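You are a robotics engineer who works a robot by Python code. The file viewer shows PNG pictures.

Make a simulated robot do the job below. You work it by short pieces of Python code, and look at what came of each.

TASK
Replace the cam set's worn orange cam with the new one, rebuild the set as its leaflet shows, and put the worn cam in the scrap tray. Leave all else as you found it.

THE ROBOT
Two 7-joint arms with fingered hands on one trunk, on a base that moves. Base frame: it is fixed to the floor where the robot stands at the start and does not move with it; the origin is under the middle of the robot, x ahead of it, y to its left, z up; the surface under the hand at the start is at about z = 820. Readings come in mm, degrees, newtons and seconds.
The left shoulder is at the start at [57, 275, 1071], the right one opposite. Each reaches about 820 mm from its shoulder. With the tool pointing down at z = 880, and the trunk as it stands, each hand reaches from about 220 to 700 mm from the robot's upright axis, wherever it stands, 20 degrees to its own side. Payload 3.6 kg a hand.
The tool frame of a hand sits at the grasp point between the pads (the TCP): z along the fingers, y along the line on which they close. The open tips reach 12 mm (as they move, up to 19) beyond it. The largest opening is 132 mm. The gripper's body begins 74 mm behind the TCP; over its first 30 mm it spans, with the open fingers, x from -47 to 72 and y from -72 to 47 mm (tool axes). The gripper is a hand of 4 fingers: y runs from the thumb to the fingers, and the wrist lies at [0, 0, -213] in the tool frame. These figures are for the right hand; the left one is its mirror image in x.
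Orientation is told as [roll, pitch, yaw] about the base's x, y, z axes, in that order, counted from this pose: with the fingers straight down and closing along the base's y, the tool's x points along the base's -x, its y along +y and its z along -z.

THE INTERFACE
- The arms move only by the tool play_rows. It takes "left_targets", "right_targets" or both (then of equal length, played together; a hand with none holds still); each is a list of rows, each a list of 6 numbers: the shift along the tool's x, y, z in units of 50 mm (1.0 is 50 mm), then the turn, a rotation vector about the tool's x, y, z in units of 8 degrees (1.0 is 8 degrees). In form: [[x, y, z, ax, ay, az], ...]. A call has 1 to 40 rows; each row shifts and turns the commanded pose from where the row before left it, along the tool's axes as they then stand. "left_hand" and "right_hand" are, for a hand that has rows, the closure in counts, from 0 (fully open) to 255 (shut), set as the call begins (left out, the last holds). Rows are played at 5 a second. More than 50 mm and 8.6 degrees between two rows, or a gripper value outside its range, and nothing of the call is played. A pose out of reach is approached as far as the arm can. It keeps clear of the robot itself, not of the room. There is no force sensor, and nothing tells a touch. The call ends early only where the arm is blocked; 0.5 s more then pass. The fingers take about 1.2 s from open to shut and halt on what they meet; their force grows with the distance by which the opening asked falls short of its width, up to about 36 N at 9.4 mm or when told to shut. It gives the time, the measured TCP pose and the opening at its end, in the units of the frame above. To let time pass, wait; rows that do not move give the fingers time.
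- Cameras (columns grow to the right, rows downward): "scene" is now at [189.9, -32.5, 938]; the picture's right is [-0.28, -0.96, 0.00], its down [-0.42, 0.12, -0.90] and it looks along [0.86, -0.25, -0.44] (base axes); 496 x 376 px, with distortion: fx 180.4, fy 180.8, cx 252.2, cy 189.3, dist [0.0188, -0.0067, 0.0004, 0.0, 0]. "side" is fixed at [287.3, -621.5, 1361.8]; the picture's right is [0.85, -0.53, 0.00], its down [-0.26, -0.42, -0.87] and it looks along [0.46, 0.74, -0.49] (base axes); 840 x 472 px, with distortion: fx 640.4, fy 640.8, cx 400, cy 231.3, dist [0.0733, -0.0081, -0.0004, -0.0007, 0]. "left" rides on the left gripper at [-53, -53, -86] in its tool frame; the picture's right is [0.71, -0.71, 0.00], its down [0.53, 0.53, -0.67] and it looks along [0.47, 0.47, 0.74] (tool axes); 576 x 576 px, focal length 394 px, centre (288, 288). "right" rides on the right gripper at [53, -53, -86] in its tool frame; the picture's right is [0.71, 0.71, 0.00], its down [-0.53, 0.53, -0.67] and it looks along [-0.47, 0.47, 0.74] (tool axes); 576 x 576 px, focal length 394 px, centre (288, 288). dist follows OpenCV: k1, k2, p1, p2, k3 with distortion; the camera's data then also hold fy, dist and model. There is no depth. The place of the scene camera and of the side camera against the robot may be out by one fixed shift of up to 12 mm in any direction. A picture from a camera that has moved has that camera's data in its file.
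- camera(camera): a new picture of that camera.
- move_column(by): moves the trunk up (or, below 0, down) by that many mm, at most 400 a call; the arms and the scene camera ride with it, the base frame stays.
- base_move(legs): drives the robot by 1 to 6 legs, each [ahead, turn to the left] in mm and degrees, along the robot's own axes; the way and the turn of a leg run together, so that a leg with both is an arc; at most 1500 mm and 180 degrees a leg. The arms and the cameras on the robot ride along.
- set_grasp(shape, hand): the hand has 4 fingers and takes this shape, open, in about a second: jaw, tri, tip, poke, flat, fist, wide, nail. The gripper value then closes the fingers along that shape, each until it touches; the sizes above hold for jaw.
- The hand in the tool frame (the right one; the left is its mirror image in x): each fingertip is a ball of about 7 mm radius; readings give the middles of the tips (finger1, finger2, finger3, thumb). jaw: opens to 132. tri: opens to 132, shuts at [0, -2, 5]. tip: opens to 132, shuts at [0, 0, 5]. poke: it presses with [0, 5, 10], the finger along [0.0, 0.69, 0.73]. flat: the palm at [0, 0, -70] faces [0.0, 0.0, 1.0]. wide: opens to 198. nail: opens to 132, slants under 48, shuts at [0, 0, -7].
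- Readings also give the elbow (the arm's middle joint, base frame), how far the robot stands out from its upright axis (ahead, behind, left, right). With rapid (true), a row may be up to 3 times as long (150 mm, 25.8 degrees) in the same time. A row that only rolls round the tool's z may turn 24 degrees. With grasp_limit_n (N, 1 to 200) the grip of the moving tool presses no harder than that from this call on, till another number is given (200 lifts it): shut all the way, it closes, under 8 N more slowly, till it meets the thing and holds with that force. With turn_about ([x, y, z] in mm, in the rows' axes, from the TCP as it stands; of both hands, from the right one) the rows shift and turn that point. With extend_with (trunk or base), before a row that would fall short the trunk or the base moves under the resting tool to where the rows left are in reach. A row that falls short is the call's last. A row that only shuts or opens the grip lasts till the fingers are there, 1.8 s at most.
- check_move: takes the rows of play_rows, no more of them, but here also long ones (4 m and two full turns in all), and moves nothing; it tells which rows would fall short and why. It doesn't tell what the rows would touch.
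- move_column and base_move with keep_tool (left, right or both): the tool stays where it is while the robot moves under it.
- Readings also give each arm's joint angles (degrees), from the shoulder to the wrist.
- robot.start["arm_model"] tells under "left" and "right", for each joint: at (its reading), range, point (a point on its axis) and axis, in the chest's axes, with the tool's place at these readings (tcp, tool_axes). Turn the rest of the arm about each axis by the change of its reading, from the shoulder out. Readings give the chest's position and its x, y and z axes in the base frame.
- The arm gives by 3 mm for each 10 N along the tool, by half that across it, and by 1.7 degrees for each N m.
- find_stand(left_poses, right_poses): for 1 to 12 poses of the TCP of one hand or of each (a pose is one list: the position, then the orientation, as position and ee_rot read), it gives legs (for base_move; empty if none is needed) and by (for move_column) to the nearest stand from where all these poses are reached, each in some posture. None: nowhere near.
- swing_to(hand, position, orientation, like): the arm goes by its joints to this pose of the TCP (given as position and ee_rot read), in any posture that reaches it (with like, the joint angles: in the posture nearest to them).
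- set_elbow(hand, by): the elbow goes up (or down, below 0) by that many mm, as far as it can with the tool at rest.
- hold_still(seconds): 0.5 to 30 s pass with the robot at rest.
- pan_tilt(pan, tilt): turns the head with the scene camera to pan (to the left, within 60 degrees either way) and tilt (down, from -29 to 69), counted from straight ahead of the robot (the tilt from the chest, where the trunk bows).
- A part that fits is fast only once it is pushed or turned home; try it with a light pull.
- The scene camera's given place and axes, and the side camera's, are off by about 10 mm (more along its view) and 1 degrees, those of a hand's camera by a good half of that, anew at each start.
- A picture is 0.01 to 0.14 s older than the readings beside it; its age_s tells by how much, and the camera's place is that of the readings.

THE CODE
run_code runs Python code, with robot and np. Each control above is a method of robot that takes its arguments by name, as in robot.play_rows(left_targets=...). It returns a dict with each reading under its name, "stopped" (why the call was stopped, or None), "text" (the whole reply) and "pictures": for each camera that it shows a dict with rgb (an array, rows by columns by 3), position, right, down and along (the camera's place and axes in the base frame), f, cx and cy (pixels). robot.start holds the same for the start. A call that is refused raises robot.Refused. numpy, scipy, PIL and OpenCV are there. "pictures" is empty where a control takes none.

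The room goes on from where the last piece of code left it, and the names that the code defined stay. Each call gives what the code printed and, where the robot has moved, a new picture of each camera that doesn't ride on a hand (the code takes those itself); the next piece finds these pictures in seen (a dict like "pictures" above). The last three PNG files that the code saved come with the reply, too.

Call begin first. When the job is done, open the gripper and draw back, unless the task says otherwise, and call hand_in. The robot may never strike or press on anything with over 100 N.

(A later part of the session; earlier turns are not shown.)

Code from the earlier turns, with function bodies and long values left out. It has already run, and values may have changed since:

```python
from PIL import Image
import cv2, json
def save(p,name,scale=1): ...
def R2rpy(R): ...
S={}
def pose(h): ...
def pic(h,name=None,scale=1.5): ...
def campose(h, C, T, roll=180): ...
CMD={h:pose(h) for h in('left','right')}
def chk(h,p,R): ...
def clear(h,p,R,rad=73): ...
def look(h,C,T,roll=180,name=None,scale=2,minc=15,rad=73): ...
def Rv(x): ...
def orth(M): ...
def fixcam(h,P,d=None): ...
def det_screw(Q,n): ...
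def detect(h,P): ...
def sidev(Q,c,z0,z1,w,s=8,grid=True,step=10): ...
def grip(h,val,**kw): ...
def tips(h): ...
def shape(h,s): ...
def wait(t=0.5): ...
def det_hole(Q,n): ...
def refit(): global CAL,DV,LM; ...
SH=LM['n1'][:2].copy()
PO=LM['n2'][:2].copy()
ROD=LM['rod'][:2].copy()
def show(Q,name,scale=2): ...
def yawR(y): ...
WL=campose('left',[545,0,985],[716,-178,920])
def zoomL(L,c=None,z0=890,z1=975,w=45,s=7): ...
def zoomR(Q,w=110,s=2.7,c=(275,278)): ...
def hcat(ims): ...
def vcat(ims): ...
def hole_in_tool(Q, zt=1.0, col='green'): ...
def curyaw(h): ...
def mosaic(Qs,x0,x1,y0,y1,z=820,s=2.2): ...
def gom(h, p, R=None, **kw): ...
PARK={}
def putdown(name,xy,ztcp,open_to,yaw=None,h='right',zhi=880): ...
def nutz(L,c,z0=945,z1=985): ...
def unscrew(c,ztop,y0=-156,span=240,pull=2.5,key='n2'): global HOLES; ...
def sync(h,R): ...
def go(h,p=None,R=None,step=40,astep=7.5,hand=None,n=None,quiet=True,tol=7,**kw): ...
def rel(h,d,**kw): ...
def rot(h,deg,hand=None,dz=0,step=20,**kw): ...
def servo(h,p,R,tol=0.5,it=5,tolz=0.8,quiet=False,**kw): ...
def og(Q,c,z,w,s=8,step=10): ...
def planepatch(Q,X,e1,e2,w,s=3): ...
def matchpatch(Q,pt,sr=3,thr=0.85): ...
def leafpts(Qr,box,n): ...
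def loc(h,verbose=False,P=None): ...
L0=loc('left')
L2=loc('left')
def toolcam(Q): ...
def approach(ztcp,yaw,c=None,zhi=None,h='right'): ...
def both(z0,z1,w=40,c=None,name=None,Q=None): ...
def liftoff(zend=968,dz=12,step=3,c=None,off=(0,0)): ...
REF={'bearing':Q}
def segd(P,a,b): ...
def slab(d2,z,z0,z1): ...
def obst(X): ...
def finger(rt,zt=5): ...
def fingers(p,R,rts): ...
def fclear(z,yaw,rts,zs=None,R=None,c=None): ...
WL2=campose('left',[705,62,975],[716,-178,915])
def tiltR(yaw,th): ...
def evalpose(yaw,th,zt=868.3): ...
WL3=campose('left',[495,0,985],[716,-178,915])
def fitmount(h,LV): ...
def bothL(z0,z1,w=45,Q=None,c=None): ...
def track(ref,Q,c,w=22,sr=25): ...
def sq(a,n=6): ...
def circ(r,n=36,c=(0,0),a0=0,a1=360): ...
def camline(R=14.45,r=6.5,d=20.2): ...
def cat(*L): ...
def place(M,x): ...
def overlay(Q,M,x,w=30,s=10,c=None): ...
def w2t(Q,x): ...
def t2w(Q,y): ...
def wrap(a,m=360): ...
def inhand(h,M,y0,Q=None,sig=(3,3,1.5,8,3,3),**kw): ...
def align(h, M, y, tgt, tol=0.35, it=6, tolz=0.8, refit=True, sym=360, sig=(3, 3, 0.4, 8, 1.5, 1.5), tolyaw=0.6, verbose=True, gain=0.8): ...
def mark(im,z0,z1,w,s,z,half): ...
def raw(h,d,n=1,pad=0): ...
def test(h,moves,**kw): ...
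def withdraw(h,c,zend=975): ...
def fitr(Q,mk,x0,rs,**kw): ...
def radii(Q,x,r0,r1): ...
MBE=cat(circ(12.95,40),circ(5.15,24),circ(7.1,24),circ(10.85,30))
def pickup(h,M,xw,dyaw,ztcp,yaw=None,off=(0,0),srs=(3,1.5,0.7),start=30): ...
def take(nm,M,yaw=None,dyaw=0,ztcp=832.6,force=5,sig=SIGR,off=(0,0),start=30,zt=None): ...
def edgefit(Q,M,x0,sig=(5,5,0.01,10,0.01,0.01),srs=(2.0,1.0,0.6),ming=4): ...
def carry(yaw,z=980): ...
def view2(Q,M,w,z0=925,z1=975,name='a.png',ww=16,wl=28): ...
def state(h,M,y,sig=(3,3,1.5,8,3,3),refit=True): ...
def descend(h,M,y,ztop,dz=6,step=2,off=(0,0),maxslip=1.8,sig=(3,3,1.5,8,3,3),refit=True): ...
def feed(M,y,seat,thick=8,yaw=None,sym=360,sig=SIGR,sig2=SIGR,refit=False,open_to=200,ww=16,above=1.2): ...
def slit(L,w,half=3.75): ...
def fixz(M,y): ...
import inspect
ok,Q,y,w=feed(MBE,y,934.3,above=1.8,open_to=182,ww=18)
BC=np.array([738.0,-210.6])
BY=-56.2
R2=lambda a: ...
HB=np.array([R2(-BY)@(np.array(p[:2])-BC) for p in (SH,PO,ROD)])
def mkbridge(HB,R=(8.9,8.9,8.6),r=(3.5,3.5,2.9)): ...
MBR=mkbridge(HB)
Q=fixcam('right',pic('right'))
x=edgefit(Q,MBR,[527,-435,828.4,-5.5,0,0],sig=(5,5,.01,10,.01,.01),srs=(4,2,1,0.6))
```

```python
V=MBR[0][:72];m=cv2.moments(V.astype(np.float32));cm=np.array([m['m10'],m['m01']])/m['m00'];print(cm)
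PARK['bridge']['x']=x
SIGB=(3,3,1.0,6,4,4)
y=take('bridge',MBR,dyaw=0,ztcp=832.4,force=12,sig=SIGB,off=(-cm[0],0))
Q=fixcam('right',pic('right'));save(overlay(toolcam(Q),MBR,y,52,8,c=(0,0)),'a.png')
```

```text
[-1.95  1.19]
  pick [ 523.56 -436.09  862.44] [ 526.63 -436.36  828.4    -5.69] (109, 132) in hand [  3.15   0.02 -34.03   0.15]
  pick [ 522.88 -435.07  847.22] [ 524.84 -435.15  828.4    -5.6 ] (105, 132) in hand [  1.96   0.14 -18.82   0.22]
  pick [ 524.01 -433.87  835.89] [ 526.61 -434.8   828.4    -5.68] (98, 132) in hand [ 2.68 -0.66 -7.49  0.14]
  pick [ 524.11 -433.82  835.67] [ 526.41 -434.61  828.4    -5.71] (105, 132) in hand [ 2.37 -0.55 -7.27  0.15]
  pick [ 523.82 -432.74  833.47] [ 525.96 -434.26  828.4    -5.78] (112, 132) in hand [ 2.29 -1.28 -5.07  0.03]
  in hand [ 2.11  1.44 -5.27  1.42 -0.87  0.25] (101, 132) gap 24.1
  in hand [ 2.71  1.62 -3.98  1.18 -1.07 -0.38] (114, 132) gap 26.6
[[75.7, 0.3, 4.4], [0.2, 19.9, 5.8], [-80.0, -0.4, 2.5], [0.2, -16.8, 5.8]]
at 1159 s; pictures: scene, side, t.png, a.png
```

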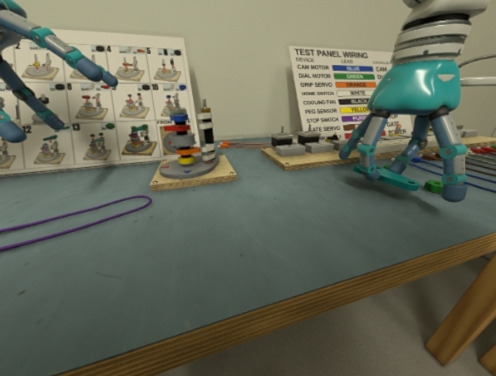

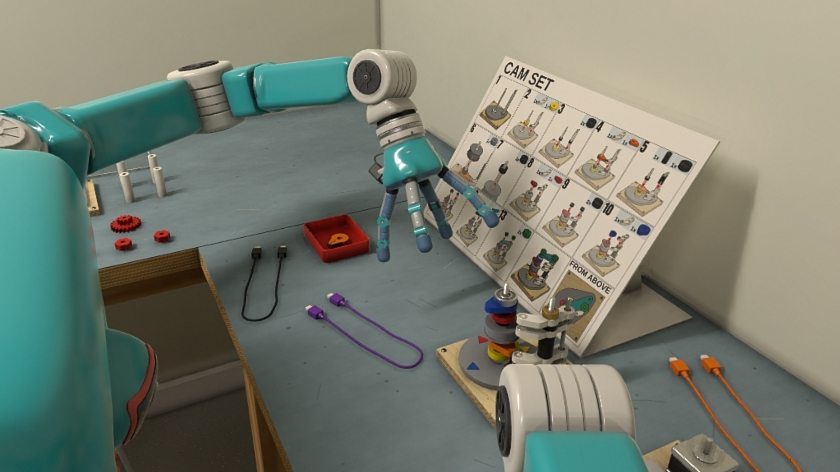

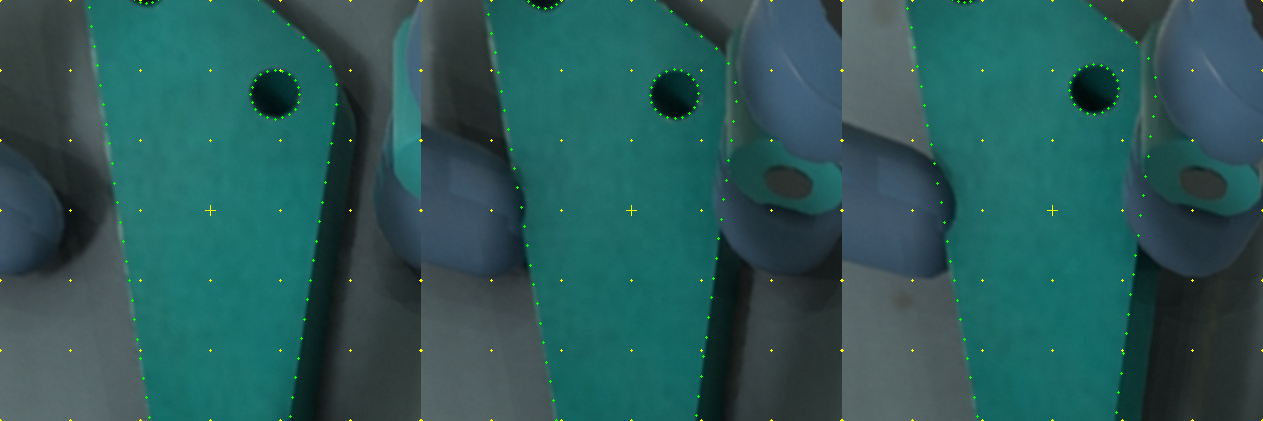

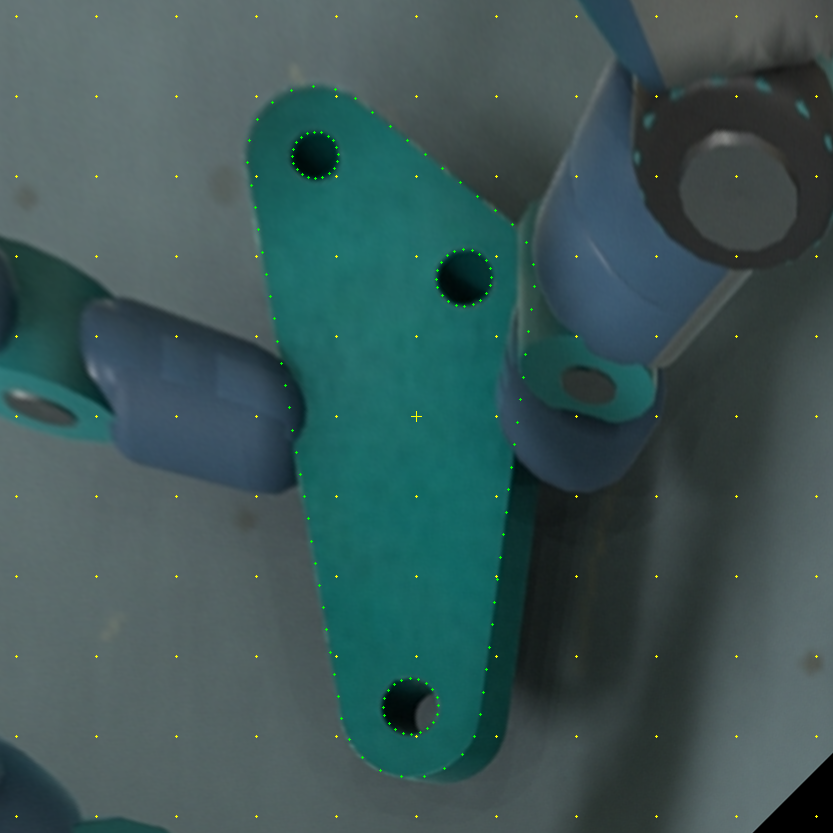

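```python
pl,Rl=pose('left');print(pl,S['left_ee_rot'])
for t in S['left_fingertips']: print(pl+Rl@np.array(t))
L=loc('left');print(L['position'],L['along'])
print(WL,WL2,WL3)
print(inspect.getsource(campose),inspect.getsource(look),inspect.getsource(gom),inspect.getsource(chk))
show(L,'a.png',1.5)
```

```text
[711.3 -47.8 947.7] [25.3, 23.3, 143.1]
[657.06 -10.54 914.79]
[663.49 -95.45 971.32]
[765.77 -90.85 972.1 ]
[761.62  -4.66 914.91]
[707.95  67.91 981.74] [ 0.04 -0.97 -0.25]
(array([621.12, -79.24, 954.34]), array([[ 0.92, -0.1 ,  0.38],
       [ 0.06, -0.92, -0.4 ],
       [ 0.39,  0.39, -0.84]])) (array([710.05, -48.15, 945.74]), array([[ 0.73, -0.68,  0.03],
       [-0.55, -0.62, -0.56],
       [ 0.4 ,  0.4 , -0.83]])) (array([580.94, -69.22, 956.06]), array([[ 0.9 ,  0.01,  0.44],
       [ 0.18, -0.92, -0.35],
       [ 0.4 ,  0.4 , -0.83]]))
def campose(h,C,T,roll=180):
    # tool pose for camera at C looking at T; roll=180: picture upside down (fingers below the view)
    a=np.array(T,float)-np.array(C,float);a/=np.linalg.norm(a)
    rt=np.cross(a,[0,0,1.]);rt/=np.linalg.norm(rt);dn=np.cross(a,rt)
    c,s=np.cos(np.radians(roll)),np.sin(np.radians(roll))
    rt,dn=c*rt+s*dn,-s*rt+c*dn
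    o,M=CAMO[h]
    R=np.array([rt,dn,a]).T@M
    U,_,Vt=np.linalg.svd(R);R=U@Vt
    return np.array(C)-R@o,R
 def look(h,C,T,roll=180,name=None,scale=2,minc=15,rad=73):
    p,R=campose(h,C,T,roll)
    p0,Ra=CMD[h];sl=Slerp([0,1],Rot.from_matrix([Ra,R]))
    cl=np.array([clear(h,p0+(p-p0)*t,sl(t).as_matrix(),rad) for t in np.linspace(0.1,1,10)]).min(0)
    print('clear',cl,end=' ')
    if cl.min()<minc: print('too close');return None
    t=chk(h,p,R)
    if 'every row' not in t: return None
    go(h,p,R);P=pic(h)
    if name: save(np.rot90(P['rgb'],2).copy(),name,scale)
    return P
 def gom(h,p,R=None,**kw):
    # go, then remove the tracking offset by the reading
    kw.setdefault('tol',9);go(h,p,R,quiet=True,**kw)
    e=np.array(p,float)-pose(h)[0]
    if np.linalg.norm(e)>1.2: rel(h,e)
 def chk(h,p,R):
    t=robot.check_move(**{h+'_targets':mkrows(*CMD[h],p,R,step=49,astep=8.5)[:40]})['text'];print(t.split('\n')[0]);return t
at 1159 s; pictures: a.png
```

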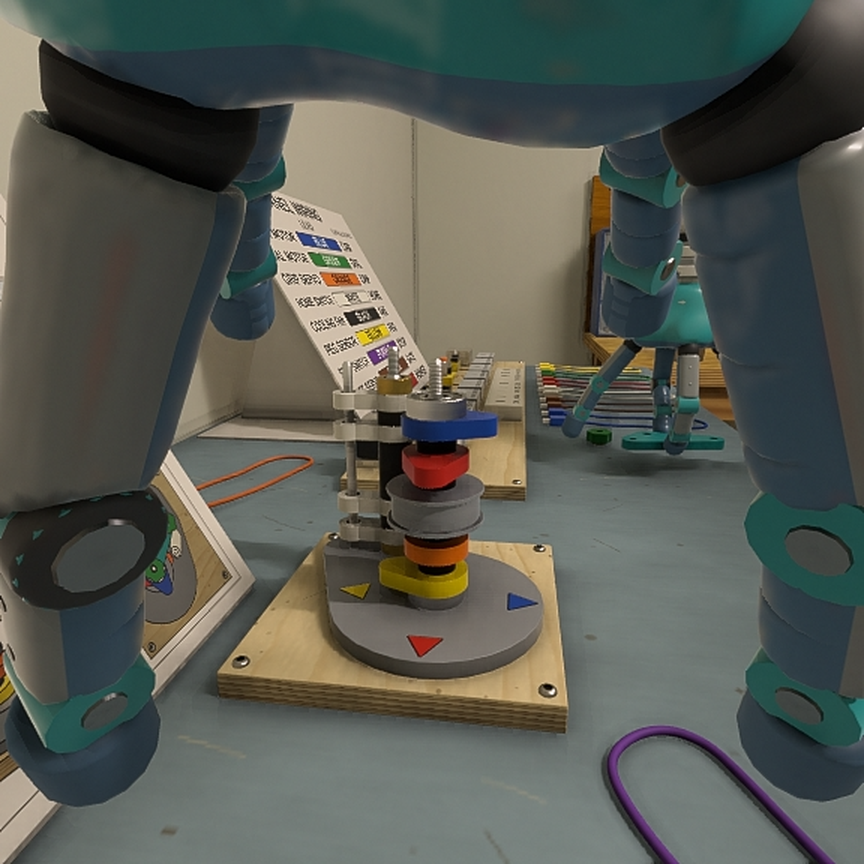

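```python
pl,Rl=pose('left');print(clear('left',pl,Rl,73),clear('left',pl+[0,22,0],Rl,73))
rel('left',[0,22,0],step=12)
p=pose('right')[0];go('right',[p[0],p[1],985],step=15)
go('right',[*BC,985],yawR(BY-y[3]),step=20,astep=5)
y,T=inhand('right',MBR,y,sig=SIGB)
Q,y,w=align('right',MBR,y,[*BC,966,BY],sig=SIGB,tolyaw=0.4)
L=loc('left');print(w,L['n'])
def viewb(Q,w,z0=925,z1=980,name='a.png'):
    L=loc('left');im=sidev(L,SH,z0,z1,60,8)
    im2=hcat([overlay(Q,MBR,w,50,5,c=BC),np.rot90(Q['rgb'],2)[100:,40:500].copy()])
    save(vcat([im2,im]),name);return L
L=viewb(Q,w)
```

```text
(84, 99, 68) (84, 101, 87)
  in hand [ 2.9   1.62 -3.94  1.2  -1.04 -0.32] (107, 132) gap 26.6
  align 2 e [0.07 0.28 0.1 ] eyaw -0.2 tilt [-1.73  0.85] y [ 2.99  1.79 -4.1   1.02] (108, 132) n 8
[ 737.93 -210.88  965.9   -56.     -1.73    0.85] 9
at 1167 s; pictures: scene, side, a.png
```

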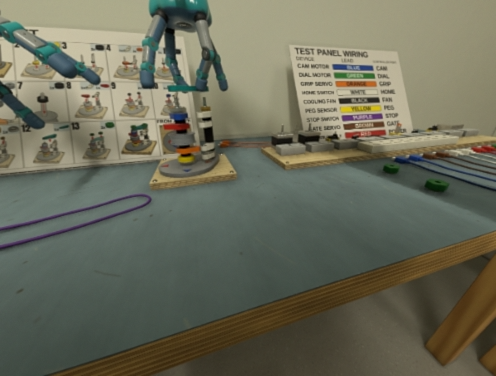

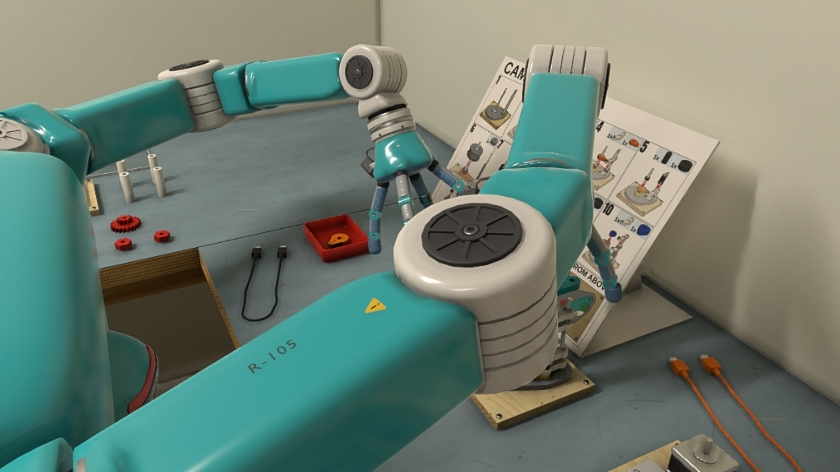

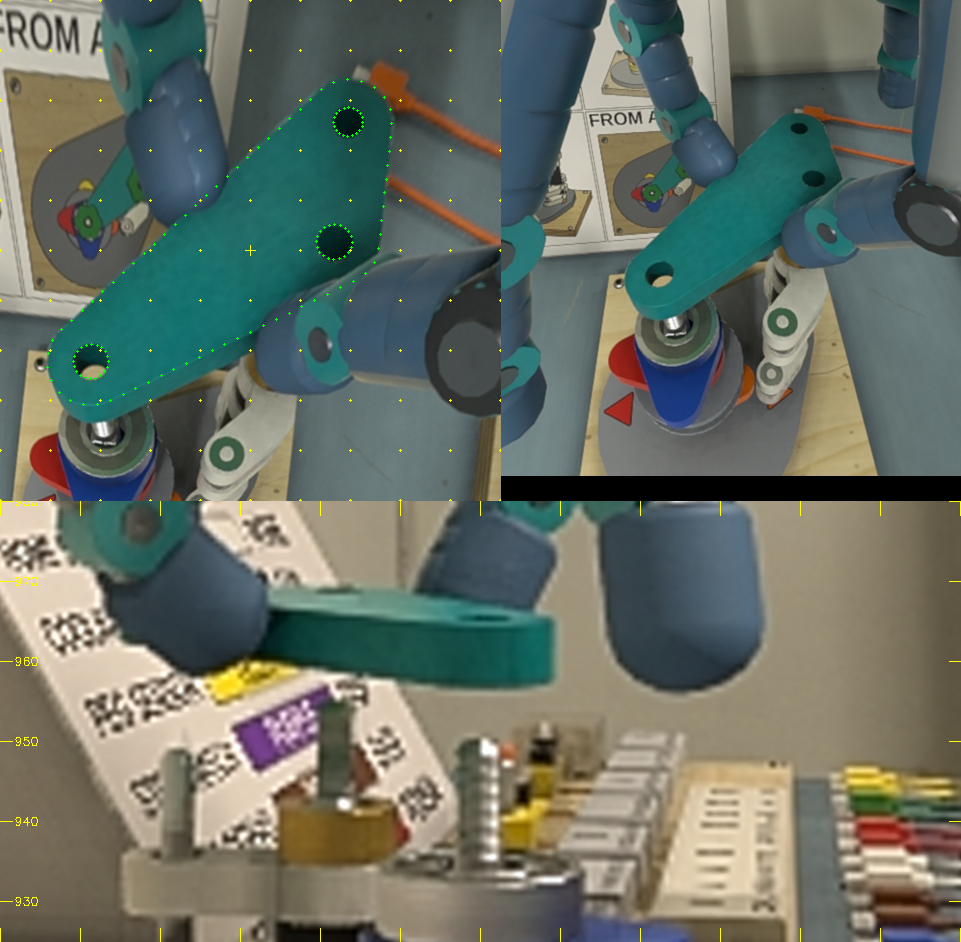

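```python
def level(Q,w):
    dR=Rv(-np.radians([w[4],w[5],0]));v=w[:3]-Q['hp'];rel('right',v-dR@v,R=dR@CMD['right'][1])
level(Q,w)
Q,y,w=align('right',MBR,y,[*BC,960.3,BY],sig=SIGB,tolyaw=0.35,tol=0.3,it=10)
def holes(w): return place((HB,HB),w)[0]
print(w,holes(w)-np.c_[np.array([SH[:2],PO[:2],ROD[:2]]),np.zeros(3)])
L=viewb(Q,w)
```

```text
align 7 e [-0.09  0.14  0.31] eyaw 0.2 tilt [0.39 0.01] y [ 2.98  1.71 -4.    1.1 ] (111, 132) n 6
[ 738.09 -210.74  959.99  -56.4     0.39    0.01] [[  0.2   -0.07 960.21]
 [  0.03  -0.15 959.87]
 [  0.02  -0.23 959.85]]
at 1171 s; pictures: scene, side, a.png
```

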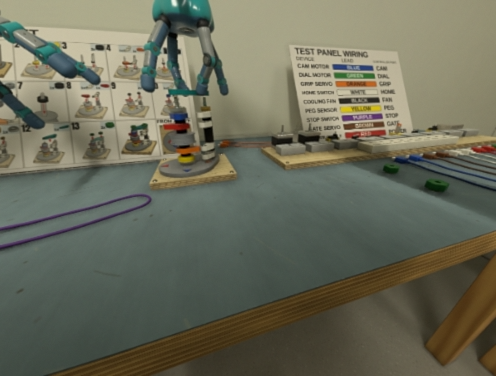

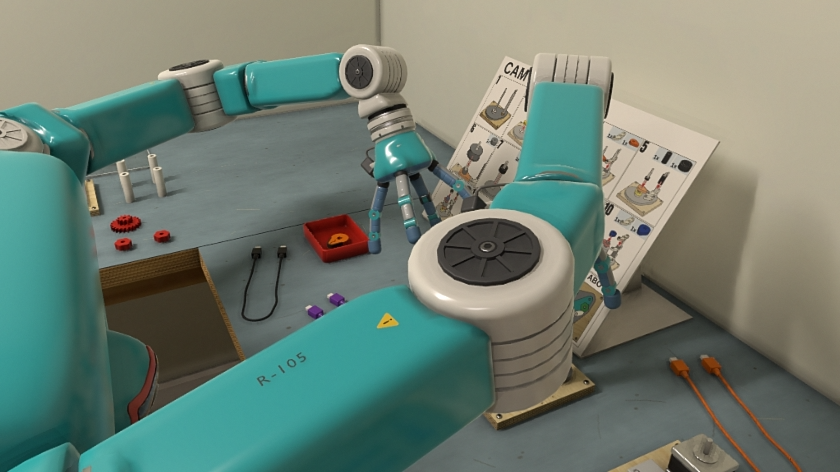

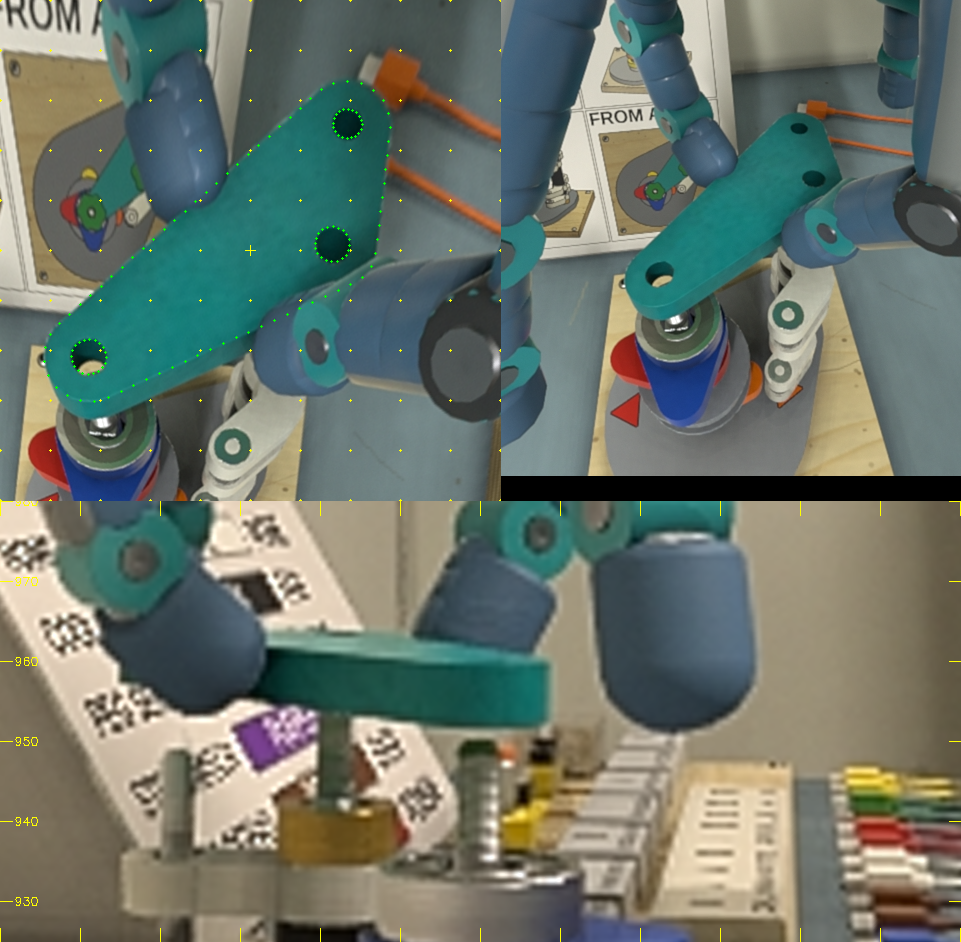

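```python
def bstate(y):
    Q=loc('right');yy=edgefit(toolcam(Q),MBR,y,sig=SIGB,srs=(2.0,1.0,0.6));y=y if yy is None else yy;w=t2w(Q,y)
    H=holes(w);print(' top %.1f'%w[2],'dxy',np.round((H[:,:2]-np.array([SH[:2],PO[:2],ROD[:2]])).ravel(),2),'z',H[:,2],'| y',y,edgefit.q,Q['n']);return Q,y,w
y0=y.copy()
for k in range(3):
    e=BC-w[:2];e=e*0.7 if np.linalg.norm(e)>0.35 else 0*e
    rel('right',[*e,-2.2],step=0.8);Q,y,w=bstate(y)
    if abs(y[2]-y0[2])>1.2 or np.abs(y[4:]-y0[4:]).max()>2.5: print('held');break
L=viewb(Q,w)
```

```text
top 957.8 dxy [-1.18 -0.24 -1.26 -0.27 -1.28 -0.32] z [957.86 957.53 958.18] | y [ 2.88  0.37 -3.94  1.23  0.73 -0.56] (113, 132) 6
 top 956.0 dxy [-0.68  0.5  -0.77  0.47 -0.79  0.43] z [955.07 956.1  956.97] | y [ 3.    0.59 -3.89  1.27  0.22 -1.99] (118, 132) 6
 top 954.0 dxy [0.44 0.46 0.37 0.43 0.36 0.39] z [954.31 953.59 954.02] | y [ 2.96  0.53 -3.97  1.18  0.41 -0.16] (116, 132) 5
at 1173 s; pictures: scene, side, a.png
```

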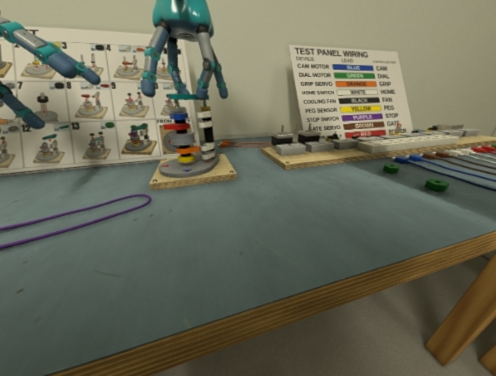

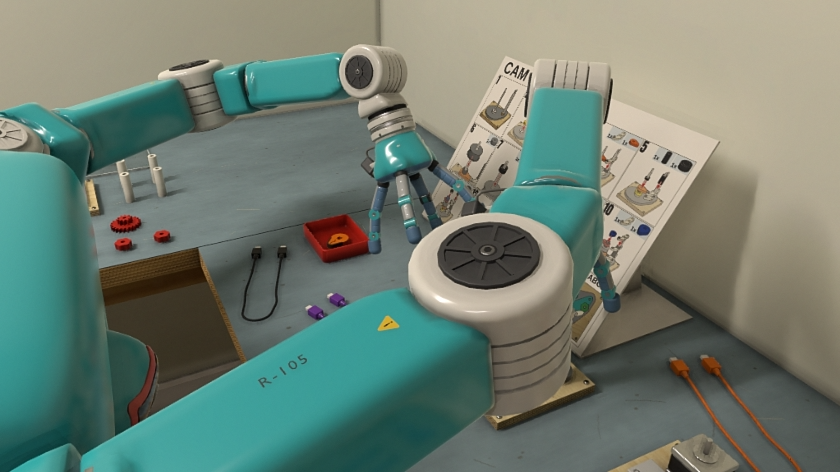

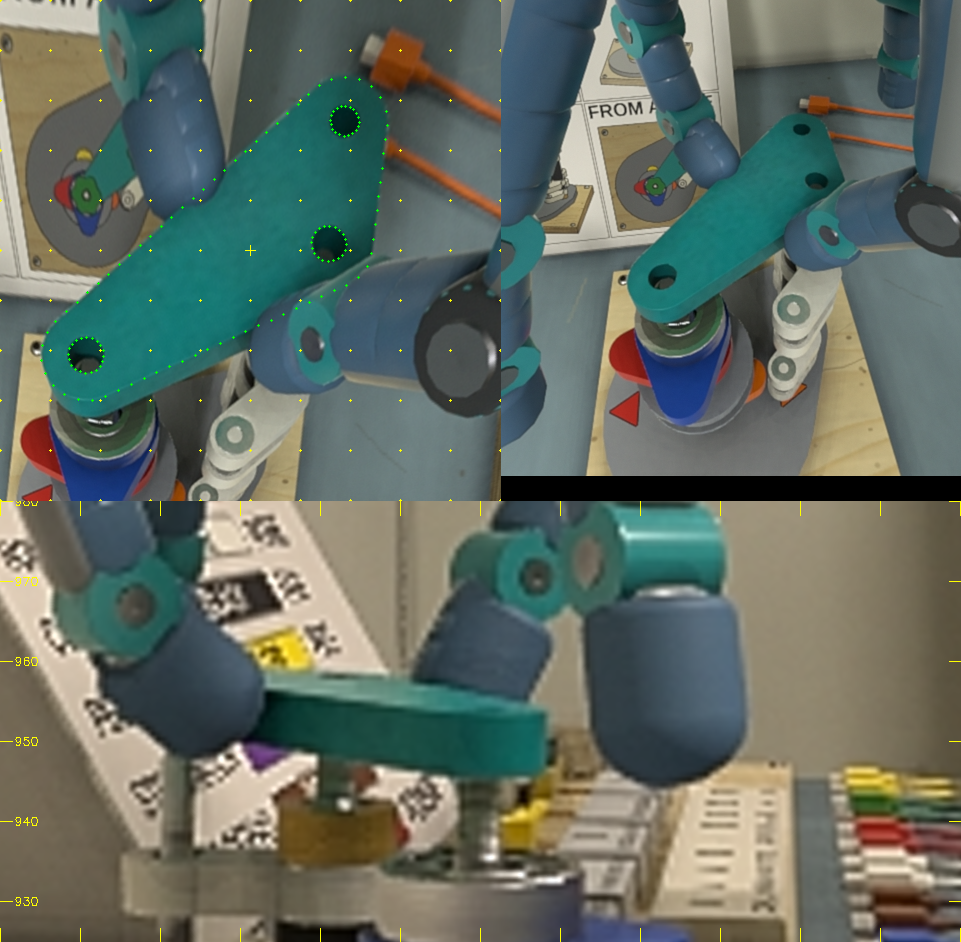

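```python
y0=y.copy()
while w[2]>942.9:
    e=BC-w[:2];e=e*0.7 if np.linalg.norm(e)>0.35 else 0*e
    rel('right',[*e,-min(2.2,w[2]-942.3)],step=0.8);Q,y,w=bstate(y)
    if abs(y[2]-y0[2])>1.2 or np.abs(y[4:]-y0[4:]).max()>3: print('held');break
L=viewb(Q,w,915,970)
```

```text
top 951.1 dxy [ 0.92 -0.75  0.92 -0.63  0.92 -0.61] z [953.4  950.01 949.64] | y [ 2.97  0.59 -4.26  1.33  0.33  2.69] (104, 132) 5
 top 949.2 dxy [ 0.57  0.21  0.21  0.04  0.17 -0.15] z [949.22 948.84 949.57] | y [ 3.11  0.79 -4.52  0.82  0.89 -0.56] (112, 132) 6
 top 947.4 dxy [ 0.44 -0.5   0.38 -0.52  0.37 -0.56] z [947.49 947.14 947.66] | y [ 2.97  0.68 -4.18  1.21  0.37 -0.52] (108, 132) 5
 top 945.4 dxy [0.15 0.33 0.09 0.3  0.08 0.26] z [945.71 945.05 945.46] | y [ 3.06  0.65 -4.12  1.21  0.37 -0.19] (102, 132) 5
 top 944.1 dxy [0.14 0.23 0.25 0.28 0.25 0.33] z [944.3  943.71 944.27] | y [ 3.18  0.57 -4.09  1.4   0.65 -0.34] (98, 132) 6
 top 943.4 dxy [0.61 0.29 0.4  0.2  0.38 0.09] z [943.73 943.06 943.28] | y [ 3.32  0.64 -3.8   1.03 -0.22 -0.05] (98, 132) 6
 top 943.1 dxy [ 1.07  0.08  0.54 -0.15  0.51 -0.41] z [943.66 942.77 942.7 ] | y [ 3.17  0.69 -3.6   0.65 -0.79  0.23] (92, 132) 5
 top 943.1 dxy [ 1.   -0.06  0.53 -0.27  0.5  -0.5 ] z [943.82 942.8  942.64] | y [ 3.36  0.85 -3.39  0.73 -0.97  0.42] (95, 132) 5
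 top 942.6 dxy [ 0.09 -0.14  0.26 -0.06  0.27  0.02] z [942.58 942.56 942.72] | y [ 3.5   1.06 -3.05  1.52 -1.02 -0.62] (94, 132) 6
at 1180 s; pictures: scene, side, a.png
```

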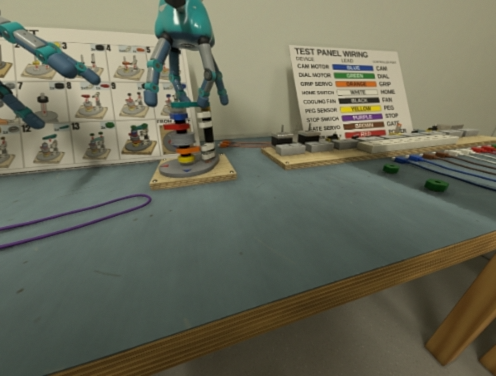

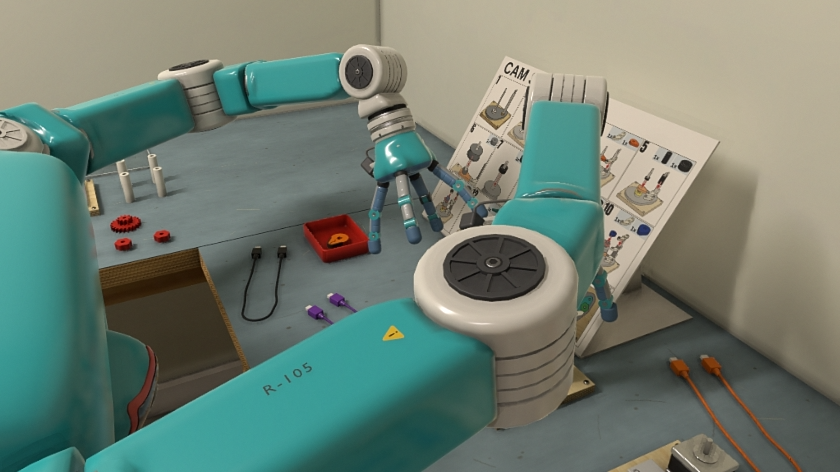

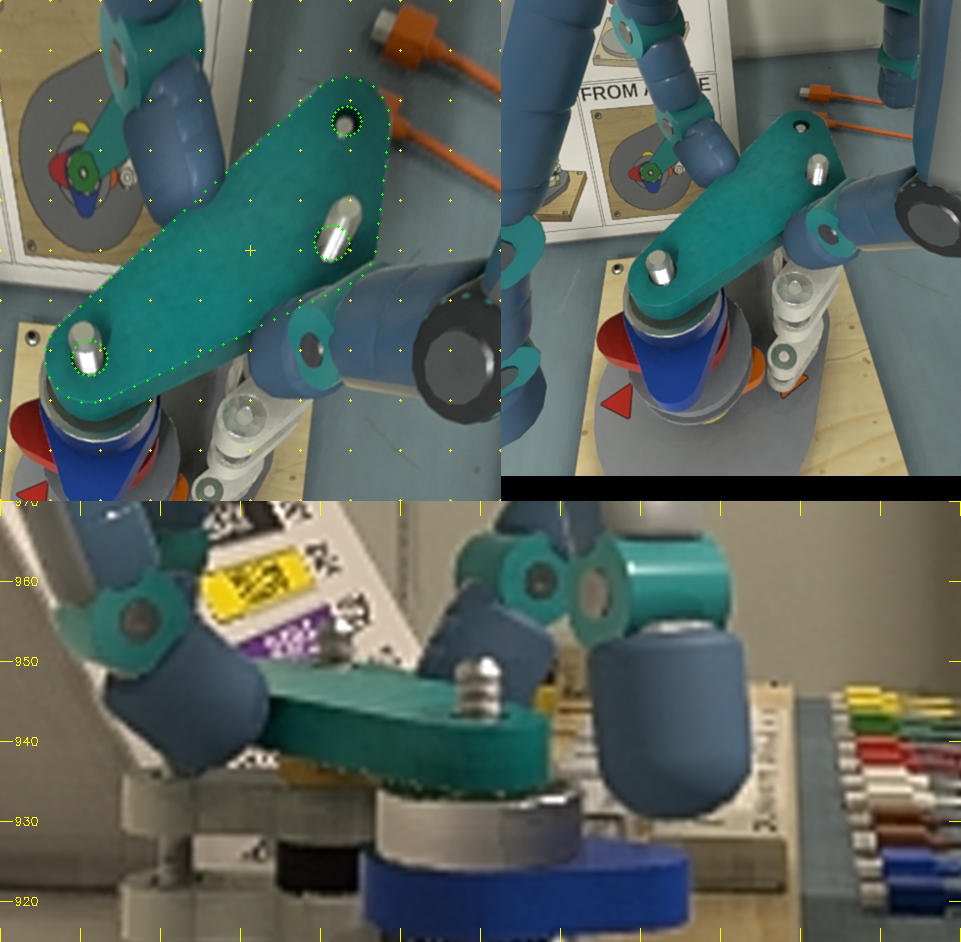

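```python
grip('right',170);wait(0.5)
Q=withdraw('right',BC,990)
x=edgefit(Q,MBR,[*BC,942.3,BY,0,0],sig=(3,3,1,3,2,2));print(x,edgefit.q,Q['n'])
L=viewb(Q,x,915,970)
print(REF.keys() if isinstance(REF,dict) else REF)
print(PARK['nut1']['p'],PARK['nut2']['p'],R2rpy(PARK['nut1']['R']),R2rpy(PARK['nut2']['R']))
```

```text
[ 739.13 -210.45  942.34  -56.18   -1.67    4.53] (94, 132) 13
dict_keys(['bearing', 'blue', 'sp1', 'red', 'sp2', 'pulley', 'sp3', 'worn'])
[ 564.5 -517.4  834.4] [ 492.4 -506.8  835.4] [0. 0. 0.] [-0.1 -0.   0.1]
at 1185 s; pictures: scene, side, a.png
```

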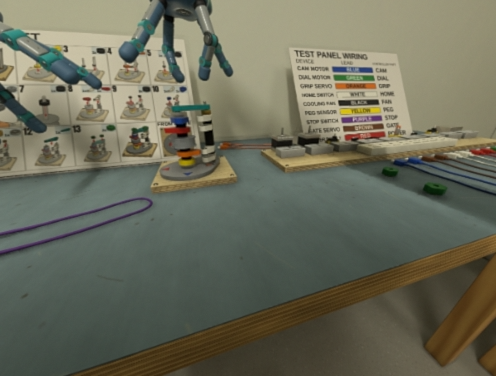

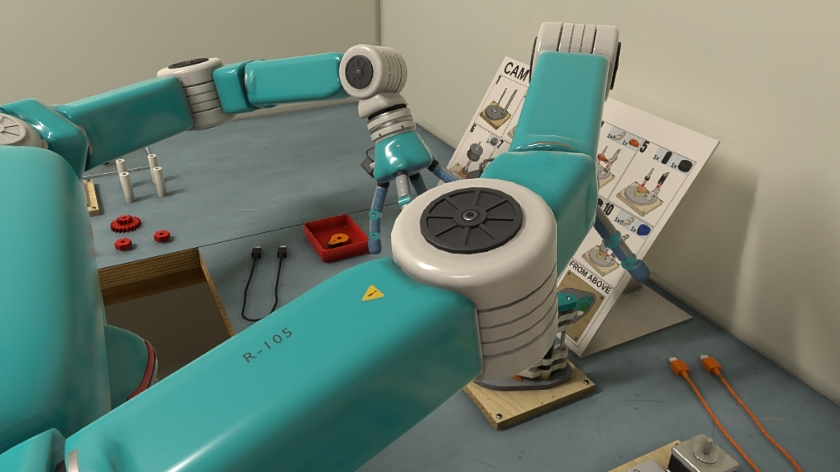

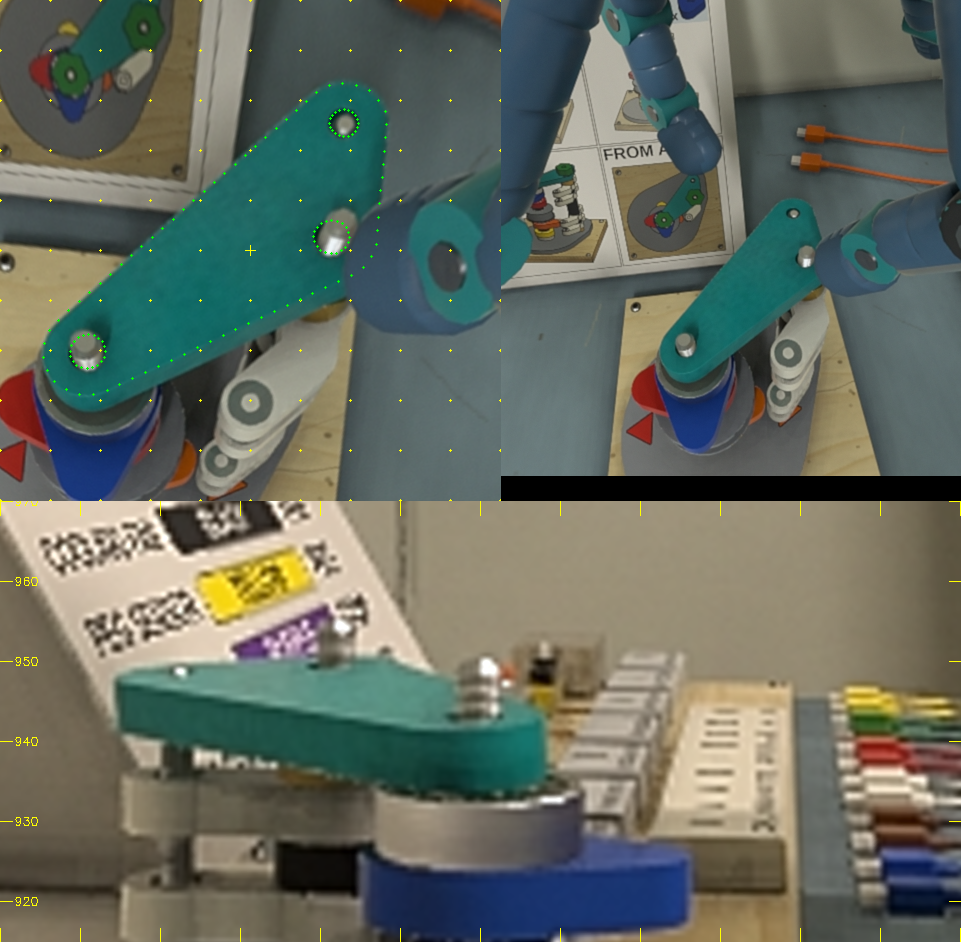

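```python
wait(1.5)
Q=loc('right');x=edgefit(Q,MBR,[*BC,942.3,BY,0,0],sig=(3,3,1,3,4,4));print(x,edgefit.q,Q['n'],holes(x))
L=loc('left')
save(sidev(L,BC,915,960,42,13),'a.png')
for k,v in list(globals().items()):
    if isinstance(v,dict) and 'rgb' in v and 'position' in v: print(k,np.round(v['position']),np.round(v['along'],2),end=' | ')
import glob,os
print(sorted([(round(os.path.getmtime(f)),f) for f in glob.glob('*.png')]))
```

```text
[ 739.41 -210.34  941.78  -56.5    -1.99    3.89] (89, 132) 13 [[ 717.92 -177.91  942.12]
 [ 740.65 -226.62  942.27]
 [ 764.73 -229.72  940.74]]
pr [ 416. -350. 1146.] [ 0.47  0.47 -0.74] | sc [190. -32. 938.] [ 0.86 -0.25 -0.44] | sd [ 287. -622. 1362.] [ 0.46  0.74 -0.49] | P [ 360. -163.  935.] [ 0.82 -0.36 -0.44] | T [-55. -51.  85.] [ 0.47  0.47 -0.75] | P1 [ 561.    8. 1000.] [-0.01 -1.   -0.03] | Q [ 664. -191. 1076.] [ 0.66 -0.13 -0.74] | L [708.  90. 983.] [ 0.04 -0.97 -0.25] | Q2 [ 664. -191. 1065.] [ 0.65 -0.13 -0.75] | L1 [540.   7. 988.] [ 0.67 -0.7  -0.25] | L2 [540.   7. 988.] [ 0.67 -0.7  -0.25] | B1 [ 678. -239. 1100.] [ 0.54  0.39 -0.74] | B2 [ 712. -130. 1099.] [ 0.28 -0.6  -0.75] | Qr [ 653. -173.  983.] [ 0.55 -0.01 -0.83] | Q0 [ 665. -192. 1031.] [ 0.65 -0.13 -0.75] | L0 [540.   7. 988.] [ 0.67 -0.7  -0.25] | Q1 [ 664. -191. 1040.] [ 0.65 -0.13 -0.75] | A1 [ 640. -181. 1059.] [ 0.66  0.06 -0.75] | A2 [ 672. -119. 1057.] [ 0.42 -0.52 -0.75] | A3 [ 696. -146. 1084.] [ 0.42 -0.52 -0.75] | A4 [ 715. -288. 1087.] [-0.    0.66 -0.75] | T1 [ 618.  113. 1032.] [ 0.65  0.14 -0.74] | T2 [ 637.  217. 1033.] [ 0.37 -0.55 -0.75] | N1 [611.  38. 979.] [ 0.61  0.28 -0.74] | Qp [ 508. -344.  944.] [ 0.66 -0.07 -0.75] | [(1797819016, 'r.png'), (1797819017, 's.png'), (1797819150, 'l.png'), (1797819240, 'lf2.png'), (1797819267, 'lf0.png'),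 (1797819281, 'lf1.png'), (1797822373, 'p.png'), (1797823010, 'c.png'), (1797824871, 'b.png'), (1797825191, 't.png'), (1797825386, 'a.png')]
at 1186 s; pictures: scene, side, a.png
```

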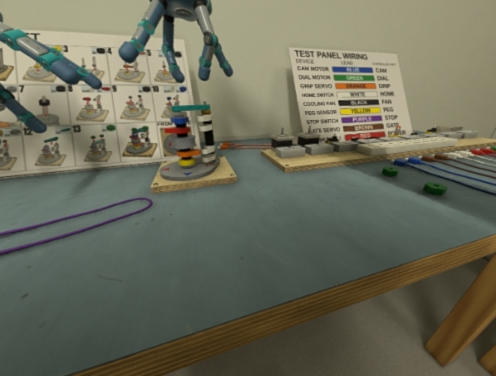

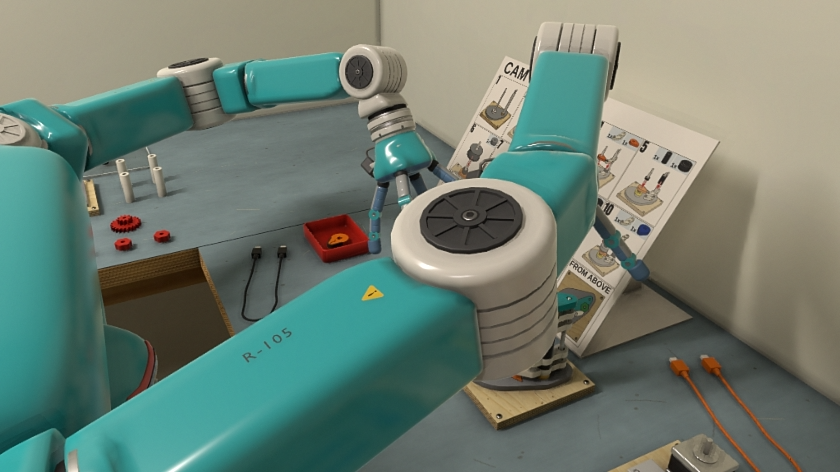

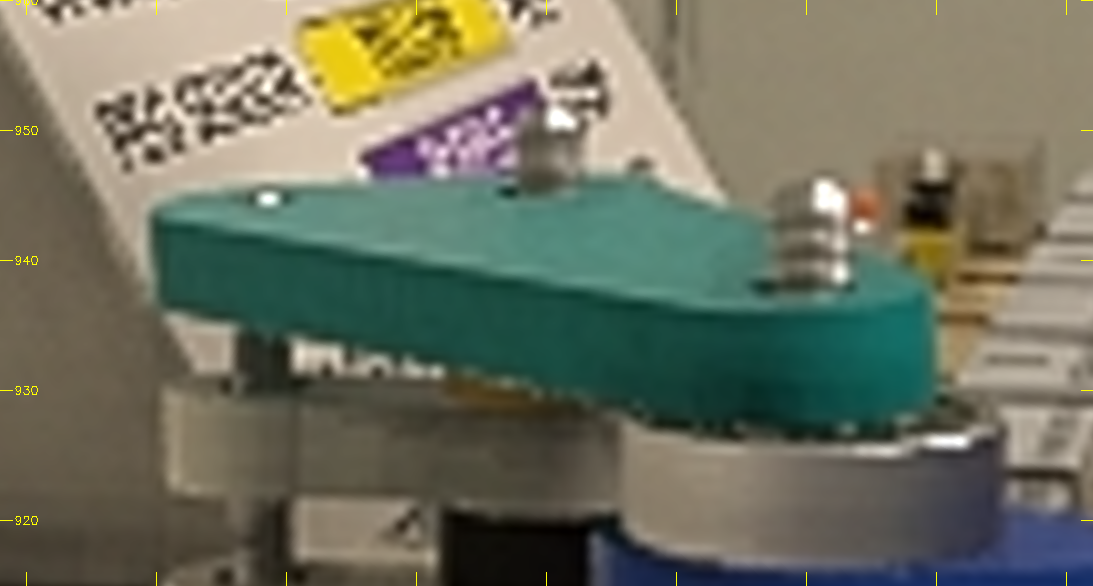

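```python
ims=[]
for nm in ['B1','B2','Q0']:
    q=globals()[nm];xx=edgefit(q,MBR,[*BC,942.3,BY,0,0],sig=(3,3,1,3,4,4));print(nm,xx,edgefit.q)
    ims.append(overlay(q,MBR,xx,45,4.5,c=BC))
save(vcat([hcat(ims),hcat([sidev(L0,BC,915,965,40,7),sidev(L2,BC,915,965,40,7)])]),'a.png')
```

```text
B1 [ 738.83 -210.68  942.8   -55.04   -0.52    4.3 ] (103, 132)
B2 [ 738.96 -210.39  943.02  -56.06   -0.76    3.82] (105, 132)
Q0 [ 738.72 -211.05  943.3   -55.86   -0.72    2.  ] (90, 132)
at 1186 s; pictures: a.png
```

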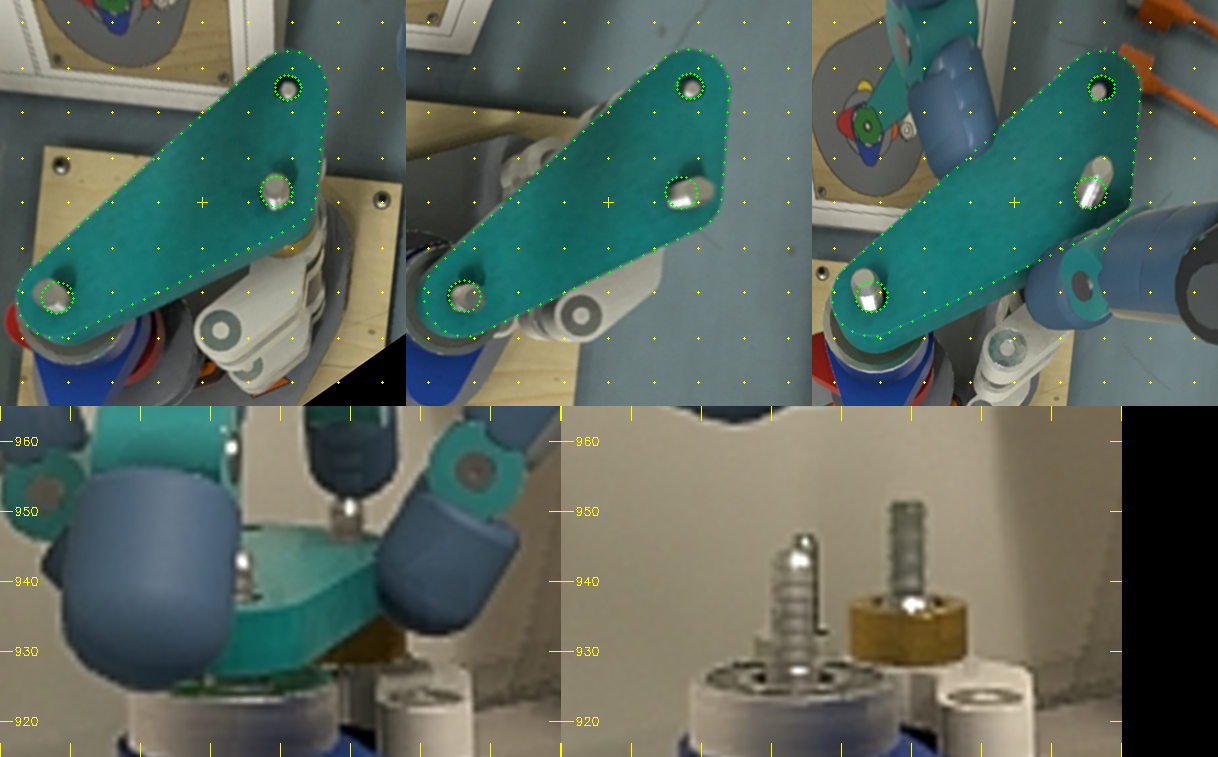

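```python
print([ (f,Image.open(f).size) for f in ['lf0.png','lf1.png','lf2.png']])
shape('right','jaw') if False else None
ims=[np.array(Image.open(f).convert('RGB')) for f in ['lf0.png','lf1.png','lf2.png']]
for i,im in enumerate(ims): save(im,'v%d.png'%i)
```

```text
[('lf0.png', (1110, 1140)), ('lf1.png', (1500, 660)), ('lf2.png', (1200, 1140))]
at 1186 s; pictures: v0.png, v1.png, v2.png
```

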